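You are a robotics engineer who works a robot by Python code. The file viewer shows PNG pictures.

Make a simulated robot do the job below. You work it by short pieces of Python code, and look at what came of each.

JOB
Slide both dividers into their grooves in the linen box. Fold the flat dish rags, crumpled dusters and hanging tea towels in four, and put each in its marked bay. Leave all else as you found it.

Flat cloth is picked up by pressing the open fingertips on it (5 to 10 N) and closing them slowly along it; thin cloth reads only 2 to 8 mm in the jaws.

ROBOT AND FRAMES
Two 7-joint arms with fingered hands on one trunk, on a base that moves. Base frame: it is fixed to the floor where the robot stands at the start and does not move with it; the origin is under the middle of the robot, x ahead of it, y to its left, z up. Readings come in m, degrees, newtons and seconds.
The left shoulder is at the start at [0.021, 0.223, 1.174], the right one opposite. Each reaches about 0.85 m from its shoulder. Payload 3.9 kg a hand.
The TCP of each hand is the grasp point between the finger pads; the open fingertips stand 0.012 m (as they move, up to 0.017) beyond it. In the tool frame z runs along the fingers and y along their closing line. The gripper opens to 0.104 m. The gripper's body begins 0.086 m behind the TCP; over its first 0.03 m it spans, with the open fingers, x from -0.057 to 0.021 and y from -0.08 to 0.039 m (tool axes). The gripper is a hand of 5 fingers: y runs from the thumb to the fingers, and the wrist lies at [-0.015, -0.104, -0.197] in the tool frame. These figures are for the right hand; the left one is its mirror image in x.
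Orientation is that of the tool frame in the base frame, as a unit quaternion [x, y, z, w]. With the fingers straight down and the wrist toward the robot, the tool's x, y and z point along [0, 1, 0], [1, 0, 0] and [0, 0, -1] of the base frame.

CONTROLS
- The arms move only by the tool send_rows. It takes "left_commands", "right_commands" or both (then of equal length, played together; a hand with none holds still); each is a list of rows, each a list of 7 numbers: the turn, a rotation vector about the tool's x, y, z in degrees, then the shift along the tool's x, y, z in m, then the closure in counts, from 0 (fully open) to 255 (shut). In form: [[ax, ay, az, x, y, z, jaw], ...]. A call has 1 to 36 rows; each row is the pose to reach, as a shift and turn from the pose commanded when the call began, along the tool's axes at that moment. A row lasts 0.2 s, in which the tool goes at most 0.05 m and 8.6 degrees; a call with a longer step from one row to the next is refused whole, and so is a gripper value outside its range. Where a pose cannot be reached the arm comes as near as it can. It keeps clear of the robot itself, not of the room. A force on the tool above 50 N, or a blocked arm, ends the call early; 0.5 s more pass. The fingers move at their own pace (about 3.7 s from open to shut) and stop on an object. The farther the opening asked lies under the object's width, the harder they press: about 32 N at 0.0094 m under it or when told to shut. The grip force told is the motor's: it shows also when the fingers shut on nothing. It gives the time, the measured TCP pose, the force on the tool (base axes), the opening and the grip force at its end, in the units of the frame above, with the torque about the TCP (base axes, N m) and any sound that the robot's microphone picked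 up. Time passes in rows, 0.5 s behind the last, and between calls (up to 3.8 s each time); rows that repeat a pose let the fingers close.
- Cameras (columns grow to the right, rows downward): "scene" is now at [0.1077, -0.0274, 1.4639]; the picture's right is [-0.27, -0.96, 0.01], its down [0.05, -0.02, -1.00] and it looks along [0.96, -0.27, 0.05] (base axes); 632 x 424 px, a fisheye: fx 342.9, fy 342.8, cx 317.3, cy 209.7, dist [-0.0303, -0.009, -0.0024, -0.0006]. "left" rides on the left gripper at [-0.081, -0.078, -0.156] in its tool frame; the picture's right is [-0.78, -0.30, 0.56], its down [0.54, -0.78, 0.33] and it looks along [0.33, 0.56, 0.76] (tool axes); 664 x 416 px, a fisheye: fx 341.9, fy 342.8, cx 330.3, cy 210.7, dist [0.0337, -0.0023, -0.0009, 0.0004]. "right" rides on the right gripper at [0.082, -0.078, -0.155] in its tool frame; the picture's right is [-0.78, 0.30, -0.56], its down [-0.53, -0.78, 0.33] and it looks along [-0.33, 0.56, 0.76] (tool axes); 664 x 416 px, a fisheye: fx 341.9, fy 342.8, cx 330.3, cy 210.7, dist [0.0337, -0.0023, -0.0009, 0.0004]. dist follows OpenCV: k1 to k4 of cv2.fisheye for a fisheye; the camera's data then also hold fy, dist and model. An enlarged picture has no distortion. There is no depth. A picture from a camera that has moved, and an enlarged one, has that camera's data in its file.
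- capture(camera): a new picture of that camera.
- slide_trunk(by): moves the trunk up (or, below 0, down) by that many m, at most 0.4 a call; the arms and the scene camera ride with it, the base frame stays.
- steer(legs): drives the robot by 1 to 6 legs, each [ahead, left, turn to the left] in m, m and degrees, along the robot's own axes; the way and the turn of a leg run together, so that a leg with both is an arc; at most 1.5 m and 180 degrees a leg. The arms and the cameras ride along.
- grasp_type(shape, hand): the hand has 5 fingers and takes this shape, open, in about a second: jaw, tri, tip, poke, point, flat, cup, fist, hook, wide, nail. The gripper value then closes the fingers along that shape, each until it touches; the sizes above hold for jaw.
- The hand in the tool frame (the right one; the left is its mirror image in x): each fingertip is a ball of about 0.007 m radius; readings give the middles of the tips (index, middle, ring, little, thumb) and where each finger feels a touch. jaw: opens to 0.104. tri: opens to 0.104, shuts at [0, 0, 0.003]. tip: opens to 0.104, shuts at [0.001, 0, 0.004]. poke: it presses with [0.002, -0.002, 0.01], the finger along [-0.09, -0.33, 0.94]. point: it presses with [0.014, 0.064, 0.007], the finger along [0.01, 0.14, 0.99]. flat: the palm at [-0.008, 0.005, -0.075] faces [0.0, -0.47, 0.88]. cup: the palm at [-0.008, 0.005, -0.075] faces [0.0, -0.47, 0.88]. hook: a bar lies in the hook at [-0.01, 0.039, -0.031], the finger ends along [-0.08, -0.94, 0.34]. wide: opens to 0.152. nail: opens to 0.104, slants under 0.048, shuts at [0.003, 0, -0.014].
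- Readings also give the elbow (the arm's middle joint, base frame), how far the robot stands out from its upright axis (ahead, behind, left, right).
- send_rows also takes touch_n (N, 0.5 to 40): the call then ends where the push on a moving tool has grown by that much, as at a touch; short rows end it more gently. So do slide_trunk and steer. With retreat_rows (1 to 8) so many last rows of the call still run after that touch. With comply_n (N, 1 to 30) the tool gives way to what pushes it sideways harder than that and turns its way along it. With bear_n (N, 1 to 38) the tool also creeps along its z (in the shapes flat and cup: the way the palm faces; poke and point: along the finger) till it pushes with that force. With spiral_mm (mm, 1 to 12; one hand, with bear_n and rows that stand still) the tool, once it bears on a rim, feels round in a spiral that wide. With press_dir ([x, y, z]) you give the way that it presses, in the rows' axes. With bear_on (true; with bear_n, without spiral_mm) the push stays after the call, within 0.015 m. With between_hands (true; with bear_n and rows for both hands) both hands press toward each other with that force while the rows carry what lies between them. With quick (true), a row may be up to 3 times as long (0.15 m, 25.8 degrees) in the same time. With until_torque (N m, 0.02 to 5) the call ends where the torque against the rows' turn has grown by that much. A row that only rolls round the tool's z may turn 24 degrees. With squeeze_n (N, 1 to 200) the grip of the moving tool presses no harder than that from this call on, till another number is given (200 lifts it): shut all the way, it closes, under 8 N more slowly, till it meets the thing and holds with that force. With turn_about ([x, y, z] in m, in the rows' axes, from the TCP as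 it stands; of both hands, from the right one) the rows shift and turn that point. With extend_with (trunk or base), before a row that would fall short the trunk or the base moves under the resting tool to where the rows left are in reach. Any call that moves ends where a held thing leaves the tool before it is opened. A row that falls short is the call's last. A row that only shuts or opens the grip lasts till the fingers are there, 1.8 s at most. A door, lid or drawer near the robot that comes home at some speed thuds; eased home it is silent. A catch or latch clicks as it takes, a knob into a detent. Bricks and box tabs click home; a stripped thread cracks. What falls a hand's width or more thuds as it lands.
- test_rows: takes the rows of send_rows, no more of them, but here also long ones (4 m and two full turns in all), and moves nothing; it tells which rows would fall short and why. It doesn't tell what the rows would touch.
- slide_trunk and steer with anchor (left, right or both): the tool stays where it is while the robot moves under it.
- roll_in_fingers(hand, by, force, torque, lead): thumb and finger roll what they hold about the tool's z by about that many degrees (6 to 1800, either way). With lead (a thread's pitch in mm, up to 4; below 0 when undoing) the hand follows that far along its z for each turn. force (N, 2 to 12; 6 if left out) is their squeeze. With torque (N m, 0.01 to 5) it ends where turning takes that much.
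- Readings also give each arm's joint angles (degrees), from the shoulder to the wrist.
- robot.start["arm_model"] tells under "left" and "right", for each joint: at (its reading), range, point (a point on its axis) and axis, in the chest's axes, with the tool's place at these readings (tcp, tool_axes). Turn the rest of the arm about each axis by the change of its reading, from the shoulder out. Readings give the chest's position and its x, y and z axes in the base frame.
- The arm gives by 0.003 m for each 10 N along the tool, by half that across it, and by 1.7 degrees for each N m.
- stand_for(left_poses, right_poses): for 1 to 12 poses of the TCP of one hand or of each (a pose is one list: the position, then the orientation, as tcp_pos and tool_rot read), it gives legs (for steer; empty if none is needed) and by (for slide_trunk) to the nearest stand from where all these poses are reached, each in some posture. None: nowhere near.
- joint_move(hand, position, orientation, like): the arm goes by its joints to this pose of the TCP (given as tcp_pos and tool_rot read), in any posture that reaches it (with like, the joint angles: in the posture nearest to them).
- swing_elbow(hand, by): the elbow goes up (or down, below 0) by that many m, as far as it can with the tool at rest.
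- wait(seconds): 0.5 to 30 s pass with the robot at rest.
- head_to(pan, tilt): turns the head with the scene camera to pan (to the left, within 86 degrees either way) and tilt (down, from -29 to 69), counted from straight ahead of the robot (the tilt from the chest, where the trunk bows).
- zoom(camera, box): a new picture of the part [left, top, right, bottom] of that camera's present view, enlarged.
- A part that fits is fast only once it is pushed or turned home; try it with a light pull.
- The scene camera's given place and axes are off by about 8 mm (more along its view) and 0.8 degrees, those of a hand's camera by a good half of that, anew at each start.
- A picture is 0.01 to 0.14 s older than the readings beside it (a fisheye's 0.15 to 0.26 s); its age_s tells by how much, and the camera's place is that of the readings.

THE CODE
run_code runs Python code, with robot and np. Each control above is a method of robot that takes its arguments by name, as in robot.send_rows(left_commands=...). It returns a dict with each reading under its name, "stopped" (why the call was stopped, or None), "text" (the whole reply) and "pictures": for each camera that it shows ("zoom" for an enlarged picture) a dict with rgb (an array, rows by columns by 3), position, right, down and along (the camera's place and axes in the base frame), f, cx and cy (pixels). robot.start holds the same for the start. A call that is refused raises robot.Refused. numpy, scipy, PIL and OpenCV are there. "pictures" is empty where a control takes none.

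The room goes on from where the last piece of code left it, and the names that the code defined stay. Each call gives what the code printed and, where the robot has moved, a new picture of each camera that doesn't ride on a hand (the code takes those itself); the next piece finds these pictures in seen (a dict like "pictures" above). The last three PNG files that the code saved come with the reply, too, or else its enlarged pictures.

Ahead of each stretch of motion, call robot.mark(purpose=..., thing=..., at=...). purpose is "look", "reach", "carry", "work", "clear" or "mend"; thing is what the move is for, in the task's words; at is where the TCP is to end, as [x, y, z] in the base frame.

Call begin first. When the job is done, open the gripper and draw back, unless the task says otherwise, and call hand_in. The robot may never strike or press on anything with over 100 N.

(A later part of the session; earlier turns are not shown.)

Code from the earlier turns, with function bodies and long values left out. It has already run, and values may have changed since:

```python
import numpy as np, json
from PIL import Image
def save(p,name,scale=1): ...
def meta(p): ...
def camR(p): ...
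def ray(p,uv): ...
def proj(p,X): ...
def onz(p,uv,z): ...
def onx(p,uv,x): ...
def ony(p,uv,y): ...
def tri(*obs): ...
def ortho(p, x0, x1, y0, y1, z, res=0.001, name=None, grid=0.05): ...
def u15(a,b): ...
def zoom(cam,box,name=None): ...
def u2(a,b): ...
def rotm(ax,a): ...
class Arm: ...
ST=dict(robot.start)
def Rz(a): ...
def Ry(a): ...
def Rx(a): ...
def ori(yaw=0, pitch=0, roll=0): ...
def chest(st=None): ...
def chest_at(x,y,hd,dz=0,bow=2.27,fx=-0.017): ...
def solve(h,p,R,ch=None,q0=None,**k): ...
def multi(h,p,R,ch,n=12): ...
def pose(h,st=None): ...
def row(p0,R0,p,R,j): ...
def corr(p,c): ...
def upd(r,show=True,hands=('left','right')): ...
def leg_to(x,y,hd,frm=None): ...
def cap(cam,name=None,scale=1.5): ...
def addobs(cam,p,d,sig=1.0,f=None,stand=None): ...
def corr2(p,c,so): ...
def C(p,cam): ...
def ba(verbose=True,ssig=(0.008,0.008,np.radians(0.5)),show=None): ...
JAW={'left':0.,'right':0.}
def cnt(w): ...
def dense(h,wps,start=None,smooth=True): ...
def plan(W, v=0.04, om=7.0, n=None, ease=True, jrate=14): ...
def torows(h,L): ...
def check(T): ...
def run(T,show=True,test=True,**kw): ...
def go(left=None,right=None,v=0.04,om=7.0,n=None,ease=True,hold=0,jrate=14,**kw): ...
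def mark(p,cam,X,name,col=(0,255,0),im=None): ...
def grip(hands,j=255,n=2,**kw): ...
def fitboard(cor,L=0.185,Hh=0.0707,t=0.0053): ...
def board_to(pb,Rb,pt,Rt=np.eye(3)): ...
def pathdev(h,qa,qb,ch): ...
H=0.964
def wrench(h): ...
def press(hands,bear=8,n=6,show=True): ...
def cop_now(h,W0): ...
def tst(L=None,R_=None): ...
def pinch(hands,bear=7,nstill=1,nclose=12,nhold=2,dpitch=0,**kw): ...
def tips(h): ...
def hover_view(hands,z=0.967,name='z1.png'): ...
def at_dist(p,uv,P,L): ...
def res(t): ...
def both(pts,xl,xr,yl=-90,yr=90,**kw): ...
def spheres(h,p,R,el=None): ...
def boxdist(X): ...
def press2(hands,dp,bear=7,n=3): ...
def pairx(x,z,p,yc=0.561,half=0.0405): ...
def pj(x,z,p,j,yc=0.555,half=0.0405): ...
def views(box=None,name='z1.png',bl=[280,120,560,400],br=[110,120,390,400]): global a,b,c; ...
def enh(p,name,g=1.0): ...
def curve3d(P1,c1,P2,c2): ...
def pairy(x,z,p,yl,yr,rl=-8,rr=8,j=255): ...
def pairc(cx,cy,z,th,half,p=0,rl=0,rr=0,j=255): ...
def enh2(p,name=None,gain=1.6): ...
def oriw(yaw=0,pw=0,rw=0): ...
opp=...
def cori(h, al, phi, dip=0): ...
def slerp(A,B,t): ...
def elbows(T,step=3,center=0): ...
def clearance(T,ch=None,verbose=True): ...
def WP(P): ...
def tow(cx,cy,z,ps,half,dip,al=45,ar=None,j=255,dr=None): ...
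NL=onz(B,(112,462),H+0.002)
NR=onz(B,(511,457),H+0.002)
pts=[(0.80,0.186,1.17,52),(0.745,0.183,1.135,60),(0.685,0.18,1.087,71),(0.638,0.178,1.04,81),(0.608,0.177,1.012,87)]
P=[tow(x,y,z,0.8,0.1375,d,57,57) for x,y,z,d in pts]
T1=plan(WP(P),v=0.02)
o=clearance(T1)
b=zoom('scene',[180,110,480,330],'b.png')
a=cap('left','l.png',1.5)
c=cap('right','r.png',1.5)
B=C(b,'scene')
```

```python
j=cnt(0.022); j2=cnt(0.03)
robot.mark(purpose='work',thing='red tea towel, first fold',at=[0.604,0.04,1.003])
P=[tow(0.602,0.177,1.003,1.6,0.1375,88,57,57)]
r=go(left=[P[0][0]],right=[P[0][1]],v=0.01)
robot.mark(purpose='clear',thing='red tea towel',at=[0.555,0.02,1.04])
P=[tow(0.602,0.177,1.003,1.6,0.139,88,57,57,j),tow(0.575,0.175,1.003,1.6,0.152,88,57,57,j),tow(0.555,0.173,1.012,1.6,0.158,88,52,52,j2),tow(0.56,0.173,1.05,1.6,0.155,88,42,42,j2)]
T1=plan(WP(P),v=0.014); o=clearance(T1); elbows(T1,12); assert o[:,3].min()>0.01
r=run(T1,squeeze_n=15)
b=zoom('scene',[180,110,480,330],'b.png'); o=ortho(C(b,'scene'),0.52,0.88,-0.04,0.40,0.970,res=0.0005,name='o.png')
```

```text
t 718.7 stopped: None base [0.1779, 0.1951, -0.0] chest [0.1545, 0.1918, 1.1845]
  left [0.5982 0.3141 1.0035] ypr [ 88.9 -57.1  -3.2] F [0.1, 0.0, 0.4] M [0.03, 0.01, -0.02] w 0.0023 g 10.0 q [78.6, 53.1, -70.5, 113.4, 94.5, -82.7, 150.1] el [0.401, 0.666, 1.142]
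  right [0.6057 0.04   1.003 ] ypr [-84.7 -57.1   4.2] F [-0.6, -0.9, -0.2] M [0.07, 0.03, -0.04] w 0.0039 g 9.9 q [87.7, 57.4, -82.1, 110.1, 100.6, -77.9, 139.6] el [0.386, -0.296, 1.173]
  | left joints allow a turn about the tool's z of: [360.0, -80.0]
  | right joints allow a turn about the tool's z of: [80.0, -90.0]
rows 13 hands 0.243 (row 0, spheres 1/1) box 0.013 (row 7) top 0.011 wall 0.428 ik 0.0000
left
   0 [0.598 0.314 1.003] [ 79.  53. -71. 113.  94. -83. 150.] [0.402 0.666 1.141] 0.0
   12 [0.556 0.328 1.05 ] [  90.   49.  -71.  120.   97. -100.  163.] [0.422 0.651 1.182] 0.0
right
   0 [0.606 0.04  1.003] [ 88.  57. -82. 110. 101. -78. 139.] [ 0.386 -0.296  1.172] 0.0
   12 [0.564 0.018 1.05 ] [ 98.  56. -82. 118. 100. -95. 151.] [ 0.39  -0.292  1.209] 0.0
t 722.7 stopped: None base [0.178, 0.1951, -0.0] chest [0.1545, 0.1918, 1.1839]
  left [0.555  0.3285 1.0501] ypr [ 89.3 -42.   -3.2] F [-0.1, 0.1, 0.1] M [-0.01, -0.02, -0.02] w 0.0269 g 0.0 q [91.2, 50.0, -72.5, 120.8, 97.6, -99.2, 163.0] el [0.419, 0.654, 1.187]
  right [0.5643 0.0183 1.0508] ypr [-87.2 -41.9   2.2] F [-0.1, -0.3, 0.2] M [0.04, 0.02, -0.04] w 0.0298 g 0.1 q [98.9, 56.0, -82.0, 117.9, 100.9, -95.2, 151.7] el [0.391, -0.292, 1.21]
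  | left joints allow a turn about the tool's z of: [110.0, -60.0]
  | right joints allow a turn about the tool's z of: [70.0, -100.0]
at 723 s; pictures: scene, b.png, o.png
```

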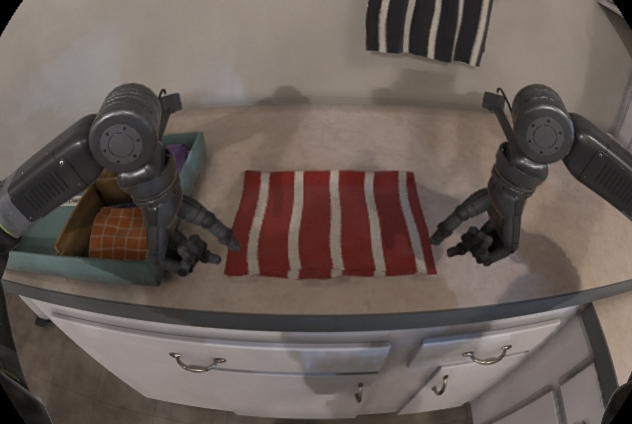

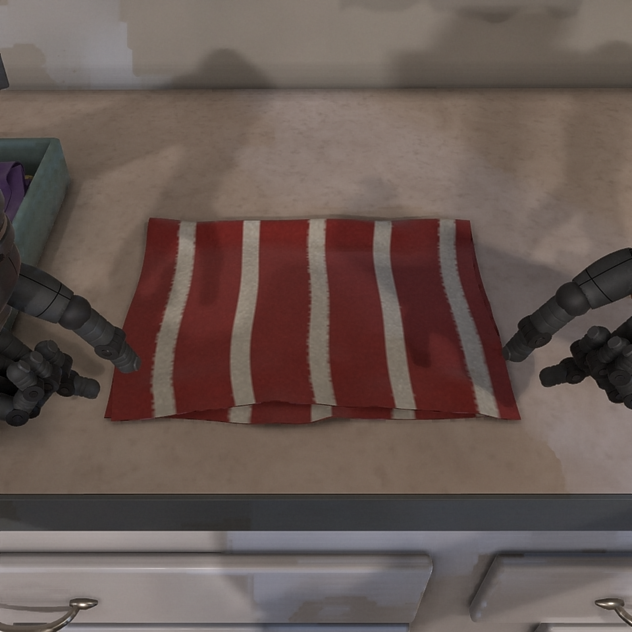

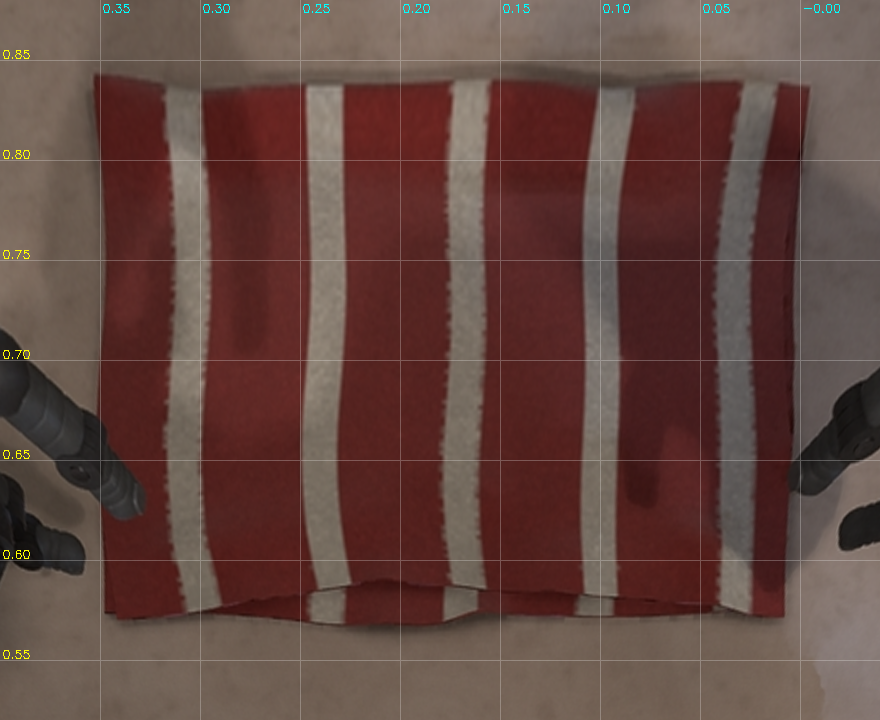

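```python
j=cnt(0.065)
RL=ori(-90,-0.4,8); RR=ori(90,-0.2,0)
GL=np.array([0.802,0.177]); GR=np.array([0.617,0.177])
W={'left':[((0.62,0.335,1.075),ori(45,-20,-8),cnt(0.045)),((0.72,0.31,1.07),ori(0,-5,-6),j),((0.79,0.23,1.05),ori(-55,0,4),j),((*GL,1.015),RL,j),((*GL,0.989),RL,j)],
   'right':[((0.585,0.01,1.07),ori(-45,-20,8),cnt(0.045)),((0.60,0.03,1.07),ori(0,-5,6),j),((0.61,0.11,1.05),ori(55,0,2),j),((*GR,1.015),RR,j),((*GR,0.989),RR,j)]}
T=plan(W); o=clearance(T); print(tst(W['left'],W['right'])); elbows(T,8)
assert o[:,0].min()>0.02 and o[:,3].min()>0.02
robot.mark(purpose='reach',thing='red tea towel, middle line of the half',at=[GR[0],GR[1],0.979])
r=run(T); hv=hover_view(['left','right'],z=0.969)
```

```text
rows 32 hands 0.051 (row 30, spheres 11/6) box 0.057 (row 0) top 0.049 wall 0.286 ik 0.0000
left hand would fall short: row 4, 5 (row 4: the arm is stretched; short by 0.029 m and 140.0 degrees; another posture of the arm reaches the last pose; with extend_with the robot looks for a place from which the rows are in reach)
left
   0 [0.558 0.33  1.052] [  92.   49.  -73.  120.   97. -100.  160.] [0.423 0.65  1.189] 0.0
   8 [0.628 0.335 1.075] [  98.   40.  -78.  109.   79. -104.  110.] [0.455 0.611 1.216] 0.0
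   16 [0.731 0.304 1.069] [ 96.  35. -80.  93.  70. -78.  54.] [0.472 0.588 1.204] 0.0
   24 [0.79  0.229 1.05 ] [ 91.  20. -76.  66.  87. -65. -12.] [0.508 0.51  1.184] 0.0
   31 [0.802 0.177 0.989] [ 86.   4. -71.  37. 100. -72. -65.] [0.521 0.418 1.158] 0.0
right
   0 [0.566 0.017 1.053] [ 99.  55. -82. 117. 100. -96. 149.] [ 0.394 -0.289  1.212] 0.0
   8 [0.587 0.01  1.07 ] [ 104.   50.  -84.  119.   84. -100.  112.] [ 0.412 -0.271  1.232] 0.0
   16 [0.601 0.035 1.07 ] [101.  54. -83. 124.  75. -80.  67.] [ 0.399 -0.284  1.22 ] 0.0
   24 [0.61  0.111 1.05 ] [ 94.  46. -81. 113.  90. -62.  13.] [ 0.433 -0.254  1.197] 0.0
   31 [0.617 0.177 0.989] [ 86.  32. -81.  96. 103. -63. -30.] [ 0.481 -0.188  1.156] 0.0
Traceback (most recent call last):
  File "code256", line 9, in <module>
    r=run(T); hv=hover_view(['left','right'],z=0.969)
  File "code17", line 52, in run
    if not t.startswith('every row'): raise RuntimeError(t)
                                      ^^^^^^^^^^^^^^^^^^^^^
RuntimeError: left hand would fall short: row 30, 31, 32 (row 30: the arm is stretched; short by 0.005 m and 127.0 degrees; another posture of the arm reaches the last pose; with extend_with the robot looks for a place from which the rows are in reach)
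left fingertips at the last pose, as now bent (base frame): [[0.803, 0.155, 0.984], [0.804, 0.18, 1.036], [0.82, 0.183, 1.046], [0.83, 0.185, 1.055], [0.803, 0.199, 0.985]]
right fingertips at the last pose, as now bent (base frame): [[0.617, 0.199, 0.985], [0.625, 0.173, 1.036], [0.642, 0.17, 1.044], [0.654, 0.169, 1.051], [0.617, 0.154, 0.986]]
at 723 s; pictures: scene
```

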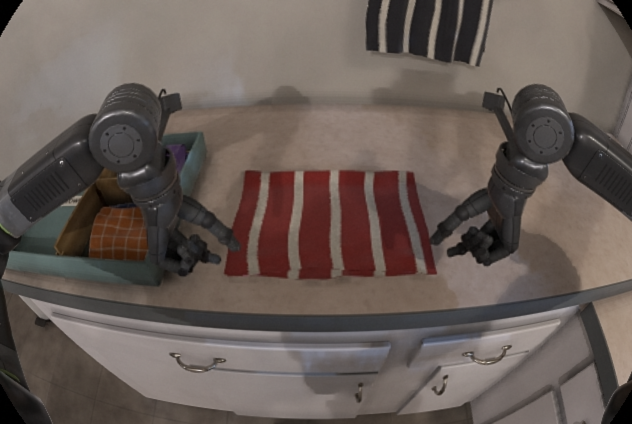

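```python
n1=27
r=run({h:T[h][:n1] for h in T}); r=run({h:T[h][n1:] for h in T}); hv=hover_view(['left','right'],z=0.969)
```

```text
t 729.4 stopped: None base [0.1779, 0.1951, -0.0] chest [0.1567, 0.1913, 1.1801]
  left [0.7971 0.2057 1.0417] ypr [-70.6   0.1   6. ] F [0.3, -0.3, -0.3] M [0.02, 0.03, -0.02] w 0.0682 g 0.0 q [92.0, 15.0, -76.1, 56.3, 96.7, -66.6, -33.7] el [0.516, 0.481, 1.184]
  right [0.6133 0.1384 1.0418] ypr [70.7  0.1  0.9] F [0.0, 0.0, 0.3] M [-0.02, 0.0, -0.03] w 0.0643 g 0.1 q [93.3, 40.8, -80.5, 106.6, 97.8, -62.7, -4.9] el [0.455, -0.23, 1.188]
  | left joints allow a turn about the tool's z of: [30.0, -140.0]
  | right joints allow a turn about the tool's z of: [200.0, -160.0]
t 730.9 stopped: None base [0.178, 0.1951, -0.0] chest [0.1569, 0.1913, 1.1805]
  left [0.8023 0.177  0.9892] ypr [-90.   -0.3   7.8] F [-0.2, -0.4, -0.3] M [0.01, -0.03, 0.01] w 0.0683 g 0.0 q [87.1, 4.7, -71.7, 38.1, 101.1, -72.1, -63.8] el [0.521, 0.423, 1.158]
  right [0.6168 0.1777 0.9891] ypr [90.3 -0.   0. ] F [0.0, 0.0, 0.2] M [-0.01, 0.01, -0.03] w 0.0643 g 0.1 q [86.4, 32.0, -80.9, 97.0, 103.0, -63.5, -29.1] el [0.481, -0.188, 1.155]
  | left joints allow a turn about the tool's z of: [10.0, -100.0]
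  | right joints allow a turn about the tool's z of: [190.0, -120.0]
left tips on top [[0.8031, 0.1368], [0.8032, 0.2174]]
right tips on top [[0.617, 0.2173], [0.6169, 0.1382]]
at 731 s; pictures: scene, z1.png
```

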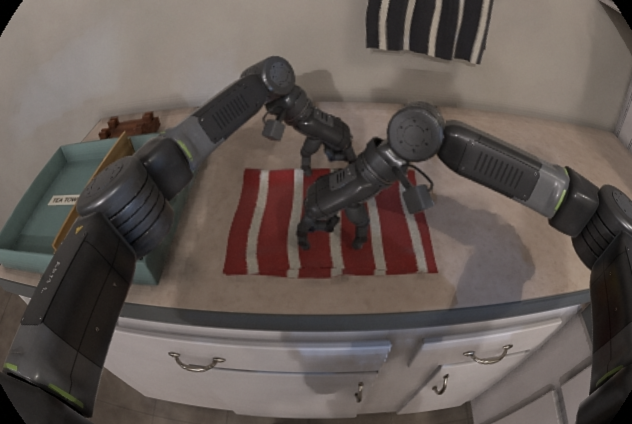

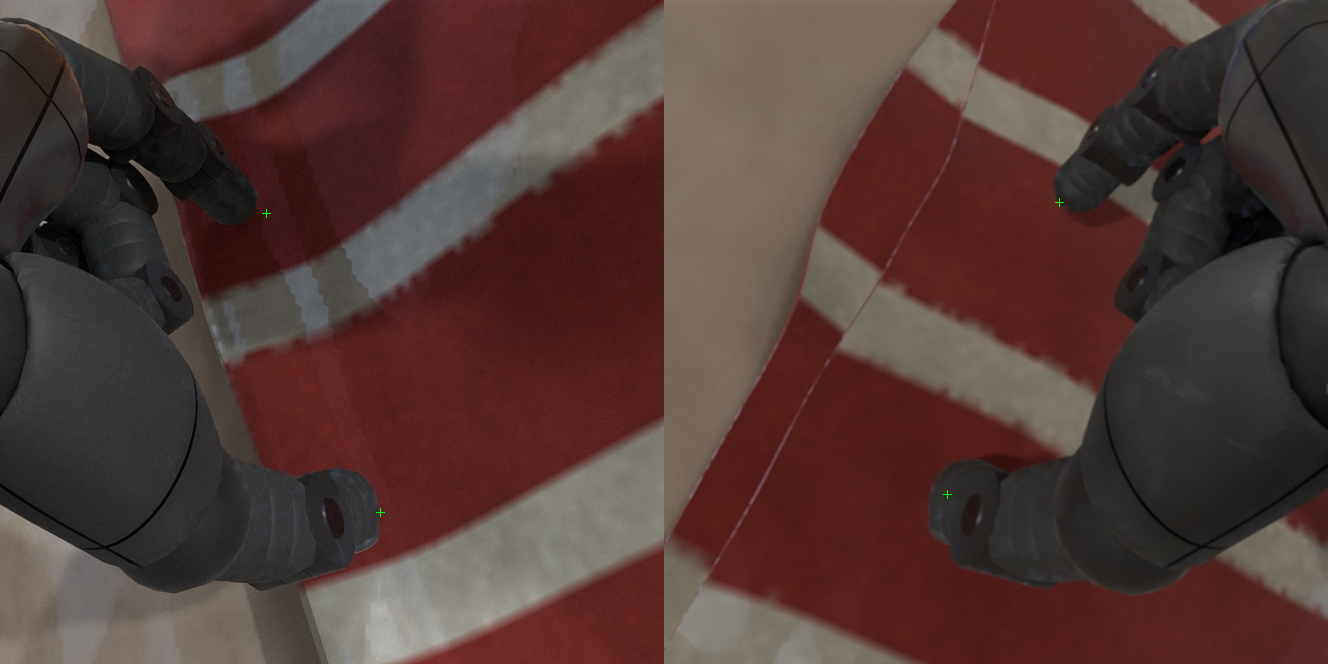

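```python
W0={h:wrench(h) for h in('left','right')}
robot.mark(purpose='work',thing='red tea towel, second fold',at=[GR[0],GR[1],0.978])
press2(['left','right'],{'left':0,'right':0},bear=8,n=7)
```

```text
t 732.8 stopped: None base [0.1779, 0.1951, -0.0] chest [0.1545, 0.1913, 1.1805]
  left [0.8034 0.176  0.978 ] ypr [-90.    0.3   8. ] F [-0.3, -1.3, 8.6] M [-0.14, 0.02, -0.05] w 0.0403 g 1.4 q [85.9, 4.0, -71.1, 36.4, 101.0, -71.2, -65.6] el [0.521, 0.419, 1.151]
  right [0.6173 0.1781 0.9785] ypr [90.2 -0.1 -0.2] F [-0.1, 0.3, 10.0] M [-0.27, -0.04, -0.03] w 0.0678 g 3.8 q [85.2, 31.8, -81.3, 96.4, 102.0, -62.8, -29.8] el [0.481, -0.187, 1.149]
  | left_mean force: [0.04, -0.81, 4.18]
  | left_touch: [-, -, -, -, [-0.0049, -0.0282, 0.0123]]
  | right_mean force: [0.03, 0.11, 4.44]
  | left joints allow a turn about the tool's z of: [10.0, -100.0]
  | right joints allow a turn about the tool's z of: [190.0, -120.0]
left F [-0.1 -0.9  8.9] cop [-0.0056  0.0169]
right F [-0.1  0.3  9.8] cop [-0.005  -0.0266]
at 733 s; pictures: scene
```

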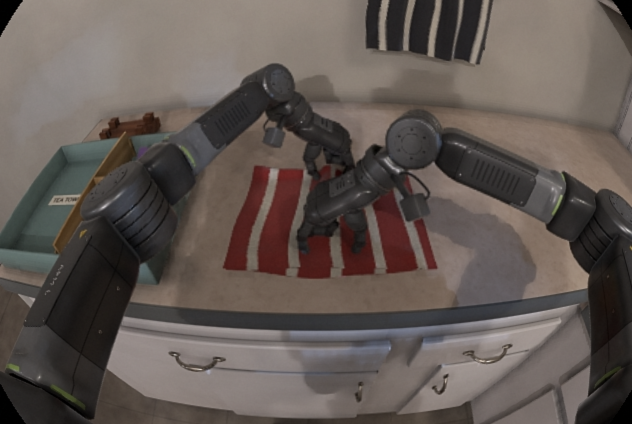

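```python
print(JAW,ST['left_fingertips'],ST['right_fingertips'])
views([210,130,450,300])
```

```text
{'left': np.float64(95.16393442622952), 'right': np.float64(95.16393442622952)} [[0.0008, 0.0266, 0.0027], [0.0081, -0.0038, -0.0534], [0.0251, -0.0056, -0.0603], [0.0357, -0.0066, -0.0665], [0.0004, -0.0253, 0.0016]] [[-0.0004, 0.0396, 0.0037], [-0.0075, -0.0046, -0.0467], [-0.0255, -0.0076, -0.0555], [-0.037, -0.0087, -0.0623], [0.0001, -0.0395, 0.0033]]
at 733 s; pictures: z1.png, b.png
```

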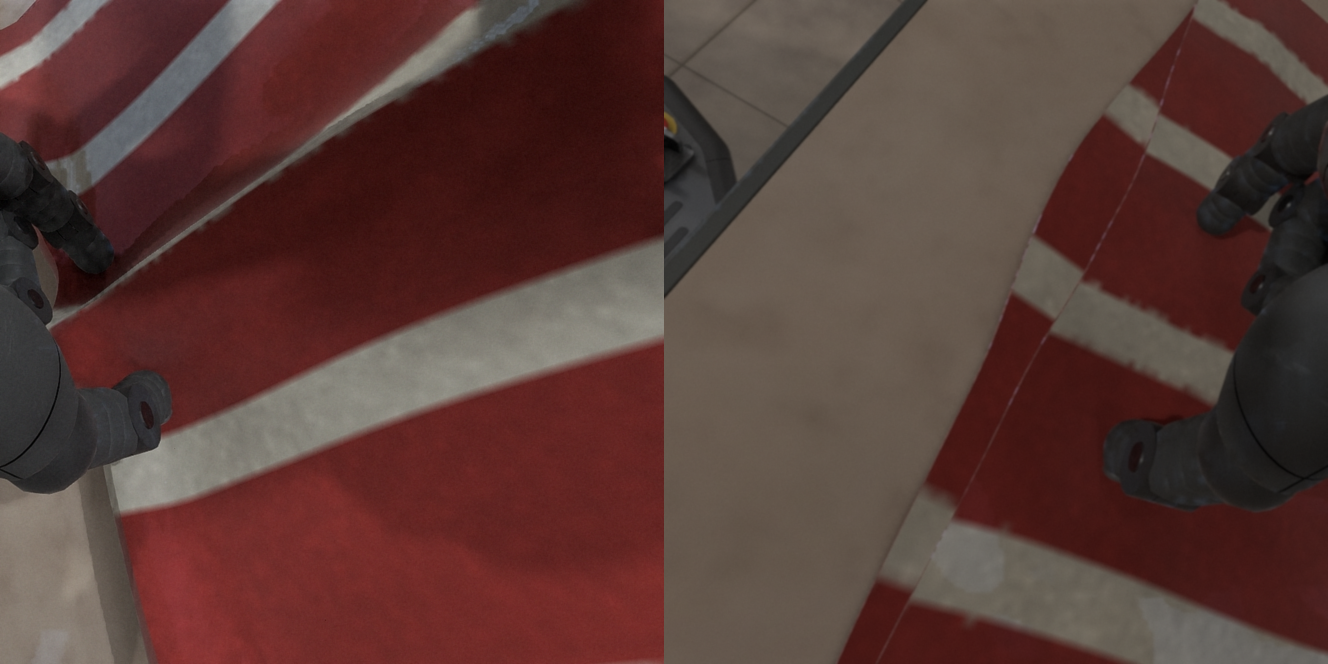

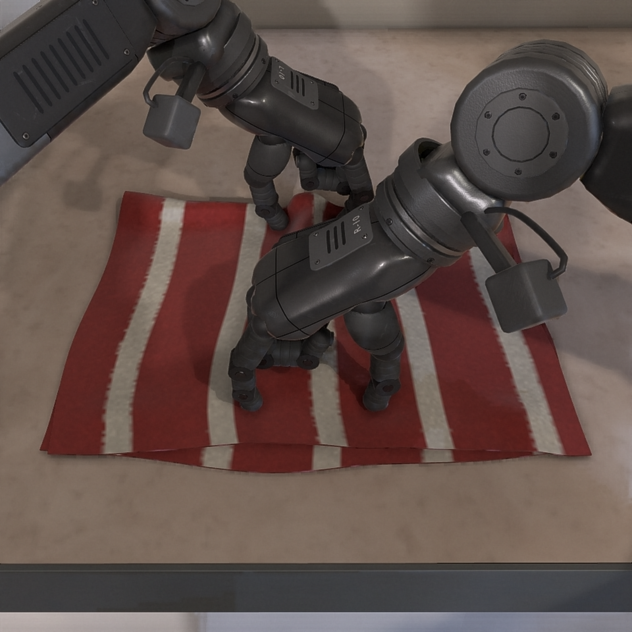

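```python
JAW['left']=cnt(0.04)
r=pinch(['left','right'],bear=8,nstill=2,nclose=12,nhold=2,dpitch={'left':0.3,'right':-0.55},squeeze_n=15)
views(); Image.open('z1.png').save('z0.png')
ok=all(0.003<ST[h+'_gripper_width']<0.022 for h in('left','right')) and not r['stopped']
if ok:
    pl_,pr_=pose('left')[0],pose('right')[0]; cc=(pl_+pr_)/2; hf=np.linalg.norm(pl_-pr_)/2+0.0005; print(cc,hf)
    P=[opp(cc[0]-0.004,cc[1],1.05,0,hf,0,8),opp(cc[0]-0.03,cc[1]+0.005,1.14,0,hf,0,9),opp(cc[0]-0.04,cc[1]+0.03,1.21,0,hf,0,10)]
    T=plan(WP(P),v=0.026); o=clearance(T); r=run(T)
views([220,60,430,270],bl=[260,60,660,416],br=[10,100,410,416])
```

```text
t 741.2 stopped: None base [0.178, 0.1951, -0.0] chest [0.155, 0.1916, 1.1805]
  left [0.8031 0.1769 0.9778] ypr [-89.9   0.    7.8] F [-2.2, 0.3, 8.8] M [-0.01, 0.04, -0.01] w 0.0087 g 14.8 q [85.9, 4.0, -71.0, 36.6, 100.6, -71.5, -65.3] el [0.521, 0.419, 1.151]
  right [0.6192 0.179  0.9779] ypr [90.1 -0.2 -0.7] F [3.1, 0.7, 9.1] M [0.01, -0.02, -0.08] w 0.0092 g 15.0 q [85.1, 31.7, -81.2, 96.4, 101.3, -62.7, -29.5] el [0.482, -0.186, 1.148]
  | left_mean force: [-0.23, -0.15, 8.08]
  | right_mean force: [0.04, -0.16, 7.86]
  | left joints allow a turn about the tool's z of: [10.0, -100.0]
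  | right joints allow a turn about the tool's z of: [190.0, -120.0]
left tips [-0.0028, 0.0073, 0.0013] [-0.0015, -0.0085, 0.002]
right tips [0.0067, 0.0072, 0.0034] [0.0021, -0.0073, 0.0008]
[0.7111 0.1779 0.9778] 0.09245600850406681
rows 12 hands 0.047 (row 11, spheres 11/6) box 0.091 (row 0) top 0.049 wall 0.286 ik 0.0000
t 744.3 stopped: None base [0.1779, 0.1951, -0.0] chest [0.1564, 0.1917, 1.1817]
  left [0.7649 0.2081 1.2051] ypr [-90.3  -0.3   9.9] F [-0.1, -0.4, -0.5] M [0.02, 0.05, -0.04] w 0.0084 g 15.3 q [105.6, 8.7, -65.2, 42.4, 104.0, -88.5, -53.7] el [0.509, 0.446, 1.266]
  right [0.5794 0.2085 1.2047] ypr [90.1 -0.8  0.5] F [0.4, -0.2, -0.2] M [0.02, -0.03, -0.05] w 0.0072 g 15.0 q [107.7, 23.4, -70.6, 88.9, 116.8, -80.7, -16.8] el [0.488, -0.144, 1.271]
  | left joints allow a turn about the tool's z of: [10.0, -100.0]
  | right joints allow a turn about the tool's z of: [180.0, -70.0]
at 745 s; pictures: scene, z0.png, z1.png, b.png
```

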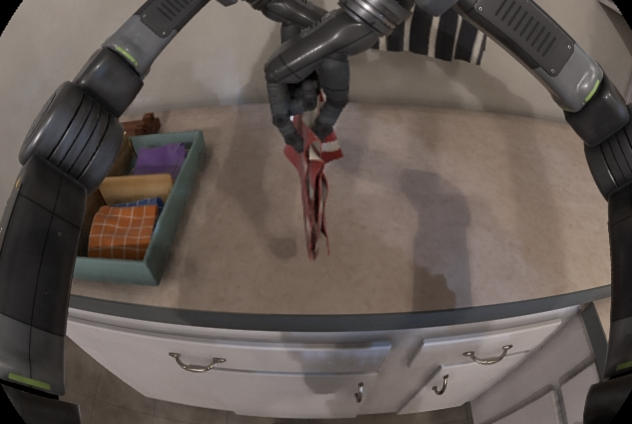

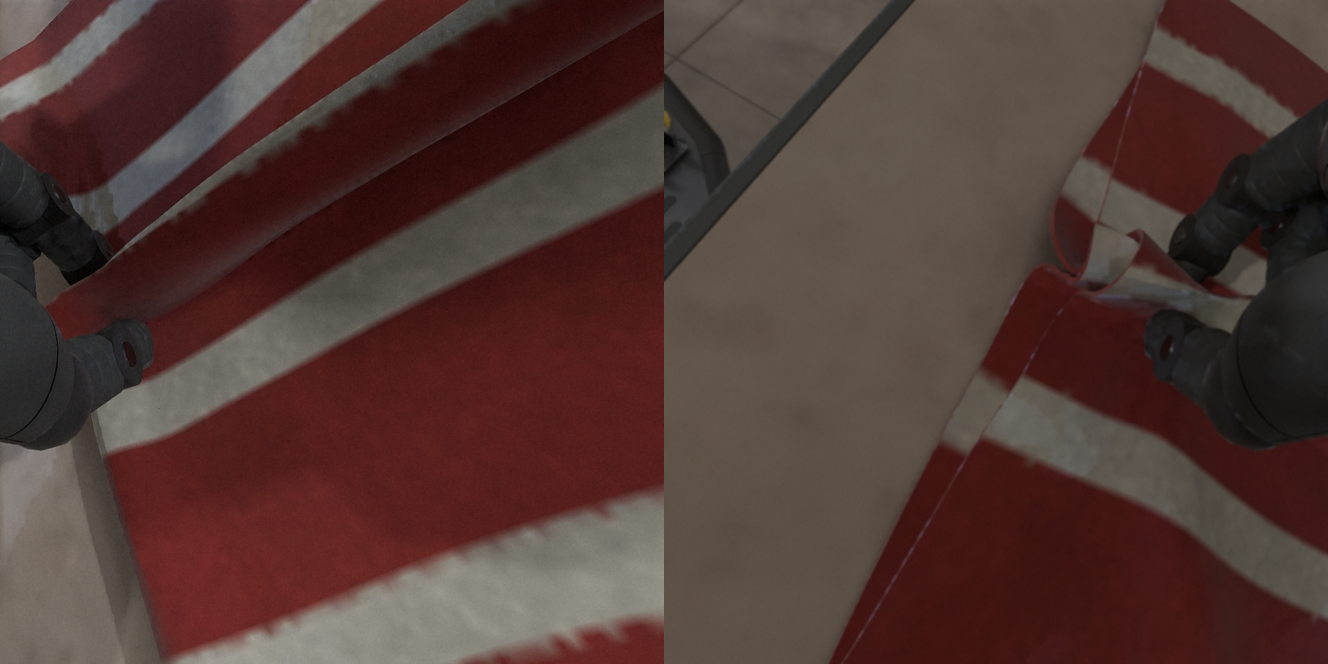

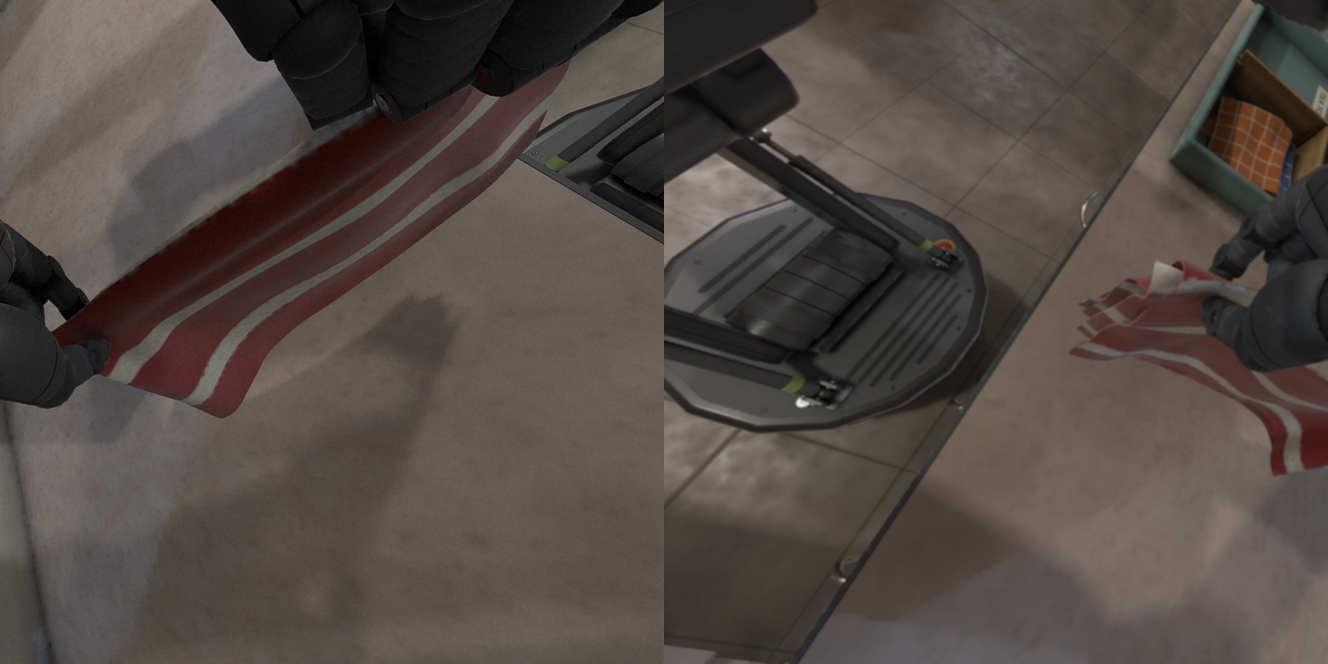

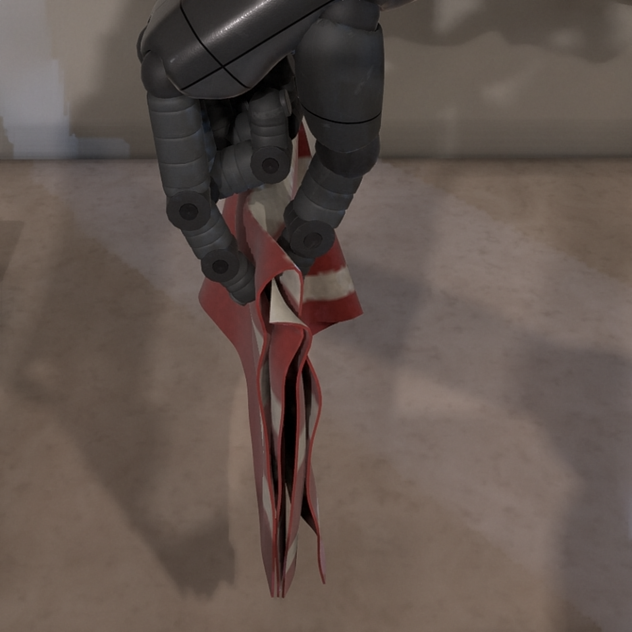

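```python
B=C(b,'scene');A=C(a,'left');Rr=C(c,'right')
print(tri((B,(278,597)),(Rr,(1080-664,303))),tri((B,(324,583)),(Rr,(1070-664,351))))
print(tri((B,(200,297)),(A,(225,417))),tri((B,(362,316)),(Rr,(1275-664,474))))
for bx,by in[(0.21,0.66),(0.21,0.70),(0.21,0.74)]:
    ch=chest_at(bx,by,0,dz=0.007)
    y00=by+0.0134
    pts=[(0.705,y00+0.02,1.18,0),(0.712,0.745,1.125,3),(0.716,0.79,1.075,9),(0.716,0.825,1.035,15)]
    P=[opp(x,y,z,0,hf,p,9) for x,y,z,p in pts]
    print(bx,by); clearance(WP(P),ch)
    for h in('left','right'):
        q=ST[h+'_joint angles']
        for w in WP(P)[h]: q,e,a_,el=solve(h,w[0],w[1],ch,q0=q,center=0); X=spheres(h,w[0],w[1],el); print('  ',h,np.round(q),el.round(3),round(e,4),round(boxdist(X),3))
```

```text
(array([0.527 , 0.2055, 1.0684]), [0.0009, 0.0009]) (array([0.5419, 0.1789, 1.0565]), [0.0048, 0.0048])
(array([0.7709, 0.2573, 1.0638]), [0.0012, 0.0012]) (array([0.7608, 0.1538, 1.055 ]), [0.0005, 0.0005])
0.21 0.66
rows 4 hands 0.049 (row 0, spheres 11/6) box 0.028 (row 3) top 0.084 wall 0.282 ik 0.0000
   left [102.  13. -65.  49. 104. -87. -52.] [0.549 0.94  1.245] 0.0 0.131
   left [ 94.  23. -64.  57. 105. -84. -56.] [0.541 0.991 1.201] 0.0 0.097
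   left [ 86.  30. -61.  60. 108. -80. -64.] [0.525 1.03  1.159] 0.0 0.087
   left [ 79.  34. -57.  59. 113. -79. -72.] [0.508 1.052 1.127] 0.0 0.028
   right [106.  23. -72.  92. 114. -76. -15.] [0.532 0.327 1.259] 0.0 0.133
   right [103.  15. -78.  89. 108. -72. -14.] [0.548 0.373 1.245] 0.0 0.099
   right [102.   4. -83.  81. 104. -71. -13.] [0.556 0.43  1.237] 0.0 0.075
   right [100.  -5. -88.  72. 102. -73. -13.] [0.553 0.485 1.228] 0.0 0.03
0.21 0.7
rows 4 hands 0.049 (row 0, spheres 11/6) box 0.028 (row 3) top 0.084 wall 0.282 ik 0.0000
   left [102.  13. -65.  49. 104. -87. -52.] [0.549 0.98  1.245] 0.0 0.14
   left [ 95.  18. -65.  56. 104. -82. -54.] [0.549 1.007 1.204] 0.0 0.097
   left [ 86.  26. -62.  60. 107. -78. -60.] [0.534 1.051 1.159] 0.0 0.087
   left [ 79.  31. -58.  61. 111. -75. -68.] [0.516 1.077 1.125] 0.0 0.028
   right [106.  23. -72.  92. 114. -76. -15.] [0.532 0.367 1.259] 0.0 0.142
   right [102.  21. -76.  93. 109. -73. -15.] [0.54  0.377 1.239] 0.0 0.099
   right [101.  11. -82.  87. 104. -72. -13.] [0.553 0.432 1.233] 0.0 0.075
   right [100.   2. -87.  80. 102. -73. -12.] [0.557 0.484 1.226] 0.0 0.03
0.21 0.74
rows 4 hands 0.049 (row 0, spheres 11/6) box 0.028 (row 3) top 0.084 wall 0.282 ik 0.0000
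   left [102.  13. -65.  49. 104. -87. -52.] [0.549 1.02  1.245] 0.0 0.157
   left [ 96.  13. -66.  53. 103. -80. -52.] [0.554 1.019 1.208] 0.0 0.097
   left [ 87.  22. -63.  60. 105. -75. -57.] [0.542 1.068 1.161] 0.0 0.087
   left [ 79.  28. -59.  62. 109. -73. -64.] [0.525 1.099 1.124] 0.0 0.028
   right [106.  23. -72.  92. 114. -76. -15.] [0.532 0.407 1.259] 0.0 0.159
   right [101.  27. -75.  97. 111. -75. -18.] [0.528 0.384 1.232] 0.0 0.099
   right [100.  18. -81.  92. 105. -74. -14.] [0.547 0.435 1.227] 0.0 0.075
   right [ 99.   9. -86.  86. 101. -74. -12.] [0.556 0.485 1.222] 0.0 0.03
at 745 s; pictures: none, as the robot has not moved
```

```python
for bx,by in[(0.21,0.58),(0.21,0.60)]:
    ch=chest_at(bx,by,0,dz=0.007)
    pts=[(0.708,by+0.016,1.178,0),(0.716,0.64,1.16,0),(0.722,0.70,1.135,3),(0.724,0.75,1.10,7),(0.724,0.79,1.066,12),(0.724,0.818,1.035,16)]
    P=[opp(x,y,z,0,hf,p,9) for x,y,z,p in pts]
    print(bx,by); clearance(WP(P),ch)
    for h in('left','right'):
        q=ST[h+'_joint angles']
        for w in WP(P)[h]: q,e,a_,el=solve(h,w[0],w[1],ch,q0=q,center=0); X=spheres(h,w[0],w[1],el); print('  ',h,np.round(q),el.round(3),round(e,4),round(boxdist(X),3))
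    # robot's own test, shifted to the present base
    dx,dy=ST['robot x, y, heading'][0]-bx,ST['robot x, y, heading'][1]-by
    P=[opp(x+dx,y+dy,z,0,hf,p,9) for x,y,z,p in pts]; print(tst(*WP(P).values()))
```

```text
0.21 0.58
rows 6 hands 0.048 (row 5, spheres 16/6) box 0.030 (row 5) top 0.083 wall 0.274 ik 0.0000
   left [102.  11. -66.  47. 104. -86. -52.] [0.551 0.845 1.247] 0.0 0.136
   left [100.  16. -65.  49. 104. -87. -56.] [0.548 0.874 1.233] 0.0 0.113
   left [ 96.  24. -63.  52. 106. -87. -61.] [0.538 0.917 1.209] 0.0 0.089
   left [ 90.  30. -61.  53. 109. -86. -68.] [0.525 0.951 1.181] 0.0 0.082
   left [ 85.  34. -58.  51. 113. -86. -75.] [0.511 0.973 1.155] 0.0 0.076
   left [ 81.  36. -56.  47. 116. -87. -82.] [0.503 0.982 1.137] 0.0 0.03
   right [105.  25. -72.  93. 115. -77. -17.] [0.528 0.233 1.254] 0.0 0.134
   right [104.  19. -74.  89. 112. -74. -16.] [0.541 0.269 1.251] 0.0 0.111
   right [104.   8. -78.  81. 108. -73. -15.] [0.551 0.33  1.253] 0.0 0.091
   right [103.  -2. -81.  71. 106. -72. -15.] [0.552 0.389 1.248] 0.0 0.084
   right [103. -13. -85.  60. 105. -73. -17.] [0.542 0.447 1.239] 0.0 0.076
   right [101. -22. -88.  48. 104. -75. -20.] [0.526 0.495 1.227] 0.0 0.034
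every row is in reach
0.21 0.6
rows 6 hands 0.049 (row 0, spheres 11/6) box 0.030 (row 5) top 0.083 wall 0.274 ik 0.0000
   left [102.  11. -66.  47. 104. -86. -52.] [0.551 0.865 1.247] 0.0 0.132
   left [100.  13. -66.  48. 104. -86. -55.] [0.551 0.88  1.235] 0.0 0.113
   left [ 96.  22. -64.  52. 106. -86. -60.] [0.542 0.927 1.21 ] 0.0 0.089
   left [ 90.  29. -61.  54. 108. -85. -66.] [0.528 0.963 1.18 ] 0.0 0.082
   left [ 85.  33. -58.  53. 112. -84. -73.] [0.514 0.988 1.153] 0.0 0.076
   left [ 80.  35. -56.  50. 115. -84. -80.] [0.505 0.999 1.134] 0.0 0.03
   right [105.  25. -72.  93. 115. -77. -17.] [0.528 0.253 1.254] 0.0 0.13
   right [104.  22. -73.  91. 112. -75. -17.] [0.536 0.272 1.248] 0.0 0.111
   right [104.  11. -77.  83. 109. -73. -15.] [0.55  0.331 1.251] 0.0 0.091
   right [103.   1. -81.  75. 106. -72. -15.] [0.554 0.389 1.246] 0.0 0.084
   right [102.  -9. -85.  65. 104. -73. -16.] [0.548 0.445 1.239] 0.0 0.076
   right [101. -17. -88.  55. 103. -74. -18.] [0.536 0.491 1.228] 0.0 0.034
every row is in reach
at 745 s; pictures: scene
```

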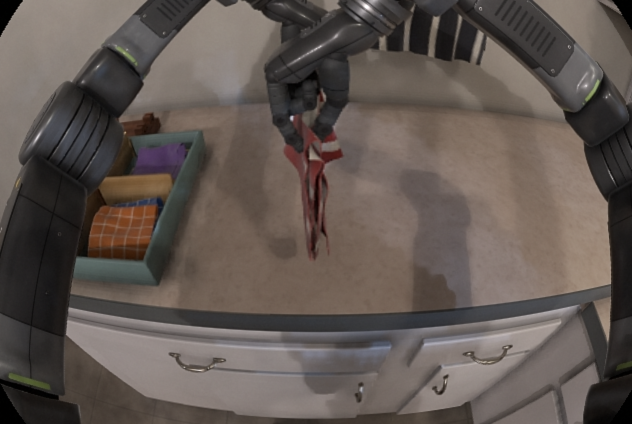

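```python
robot.mark(purpose='carry',thing='red tea towel to the TEA TOWELS bay',at=[0.632,0.818,1.025])
r=upd(robot.steer(legs=[leg_to(0.208,0.59,0)]))
pl_,pr_=pose('left')[0],pose('right')[0]; cc=(pl_+pr_)/2; print(cc)
pts=[(0.708,cc[1]+0.003,1.175,0),(0.716,0.645,1.158,0),(0.722,0.70,1.135,3),(0.724,0.75,1.10,7),(0.724,0.79,1.064,12),(0.724,0.818,1.028,16)]
P=[opp(x,y,z,0,hf,p,9) for x,y,z,p in pts]
T=plan(WP(P),v=0.022); o=clearance(T); assert o[:,3].min()>0.012
r=run(T)
views([140,110,330,290],bl=[260,60,660,416],br=[10,100,410,416])
```

```text
t 748.2 stopped: None base [0.2031, 0.5872, 0.3] chest [0.1852, 0.5844, 1.1818]
  left [0.7931 0.6058 1.2055] ypr [-89.9  -0.1  10. ] F [-0.5, -0.1, -0.4] M [0.01, 0.02, -0.02] w 0.0084 g 14.9 q [105.5, 8.9, -65.1, 42.9, 104.0, -88.3, -53.6] el [0.536, 0.845, 1.265]
  right [0.6072 0.6045 1.205 ] ypr [90.5 -0.5  0.5] F [0.5, 0.1, 0.0] M [-0.03, -0.03, -0.04] w 0.0072 g 14.8 q [107.6, 23.6, -70.5, 89.1, 116.8, -80.5, -16.7] el [0.52, 0.252, 1.271]
[0.7002 0.6052 1.2052]
rows 16 hands 0.047 (row 15, spheres 16/6) box 0.024 (row 15) top 0.076 wall 0.274 ik 0.0000
t 752.8 stopped: None base [0.2031, 0.5874, 0.3] chest [0.1853, 0.5895, 1.1823]
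  left [0.8163 0.8199 1.0273] ypr [-90.   16.1   8.7] F [-0.6, -0.1, -0.3] M [-0.02, -0.02, 0.0] w 0.0083 g 15.2 q [80.4, 32.9, -54.6, 43.7, 113.5, -86.9, -83.1] el [0.5, 0.977, 1.136]
  right [0.6311 0.8201 1.0278] ypr [ 90.3 -16.2   0.2] F [0.3, -0.3, -0.2] M [0.03, -0.06, -0.05] w 0.0069 g 15.4 q [100.9, -19.6, -89.9, 49.5, 105.8, -73.6, -21.1] el [0.521, 0.495, 1.228]
  | left joints allow a turn about the tool's z of: [20.0, -100.0]
  | right joints allow a turn about the tool's z of: [50.0, -10.0]
at 753 s; pictures: scene, z1.png, b.png
```

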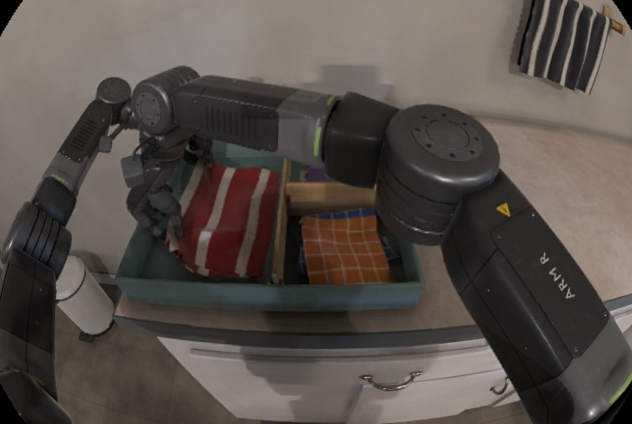

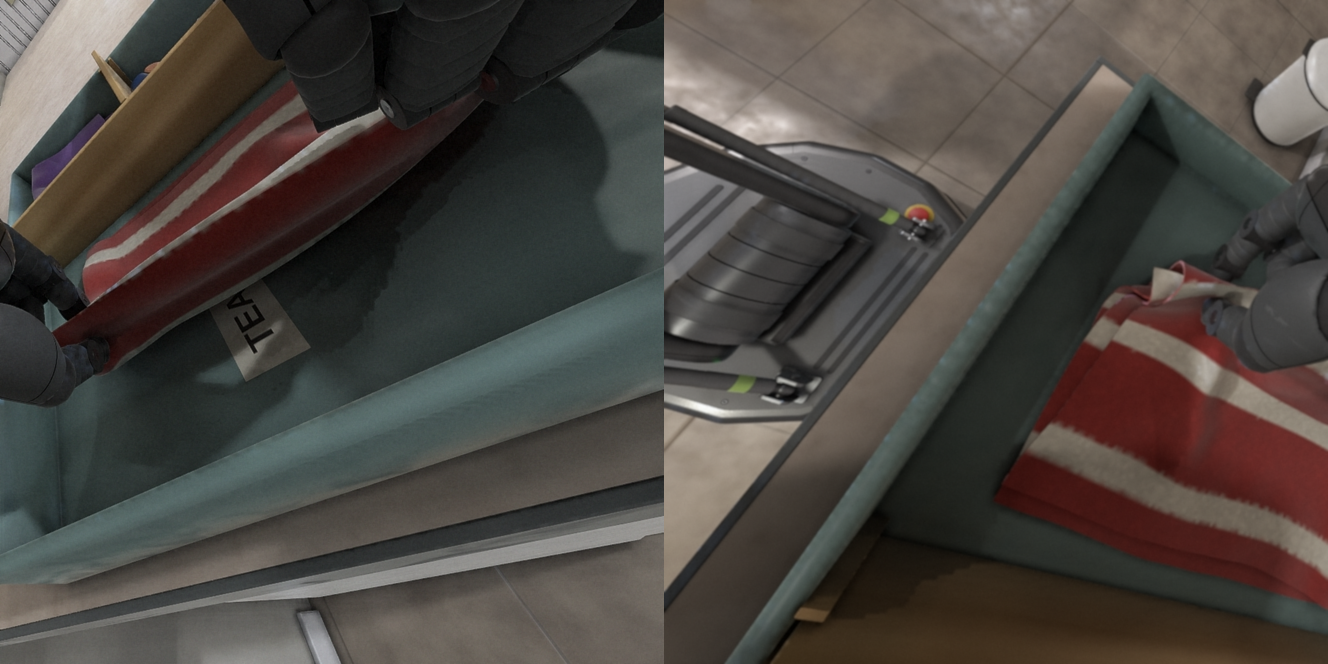

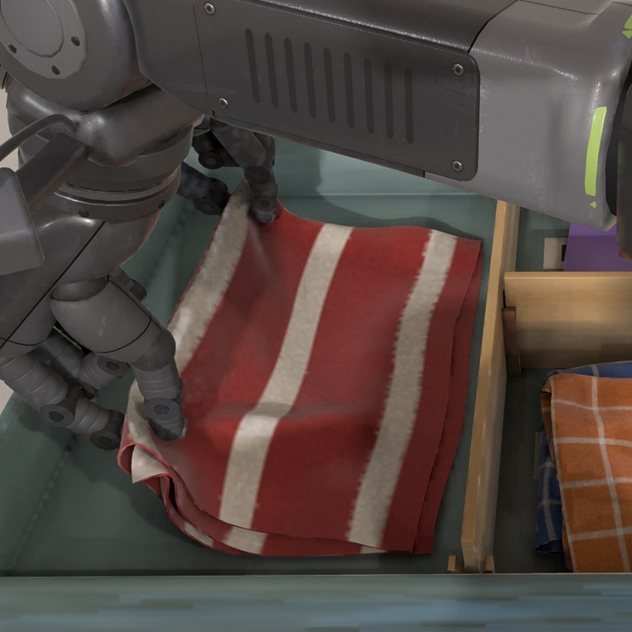

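```python
robot.mark(purpose='clear',thing='red tea towel',at=[0.632,0.83,1.10])
P=[opp(0.724,y,z,0,hf,p,9,0,cnt(w)) for y,z,p,w in[(0.820,1.028,16,0.014),(0.828,1.036,16,0.034),(0.834,1.06,14,0.036),(0.825,1.11,8,0.036)]]
T=plan(WP(P),v=0.018); o=clearance(T); assert o[:,3].min()>0.012
r=run(T)
views([140,110,330,290],bl=[260,60,660,416],br=[10,100,410,416]); o=ortho(C(b,'scene'),0.54,0.92,0.62,0.92,0.985,res=0.0005,name='o.png')
```

```text
rows 12 hands 0.036 (row 11, spheres 17/6) box 0.022 (row 0) top 0.076 wall 0.274 ik 0.0000
t 756.0 stopped: None base [0.2031, 0.5874, 0.4] chest [0.1852, 0.5889, 1.1821]
  left [0.8165 0.8255 1.1106] ypr [-90.    8.1   9.3] F [0.1, -0.3, -0.3] M [0.02, 0.01, -0.02] w 0.0356 g 0.0 q [92.8, 30.8, -59.4, 41.2, 109.7, -93.0, -77.3] el [0.51, 0.965, 1.196]
  right [0.6314 0.8246 1.1104] ypr [89.8 -8.1 -0. ] F [-0.3, 0.2, 0.0] M [-0.03, -0.05, -0.04] w 0.0347 g 0.0 q [107.0, -15.9, -83.8, 51.7, 110.2, -73.2, -20.7] el [0.522, 0.475, 1.264]
  | left joints allow a turn about the tool's z of: [10.0, -100.0]
  | right joints allow a turn about the tool's z of: [60.0, -10.0]
at 756 s; pictures: scene, z1.png, b.png, o.png
```

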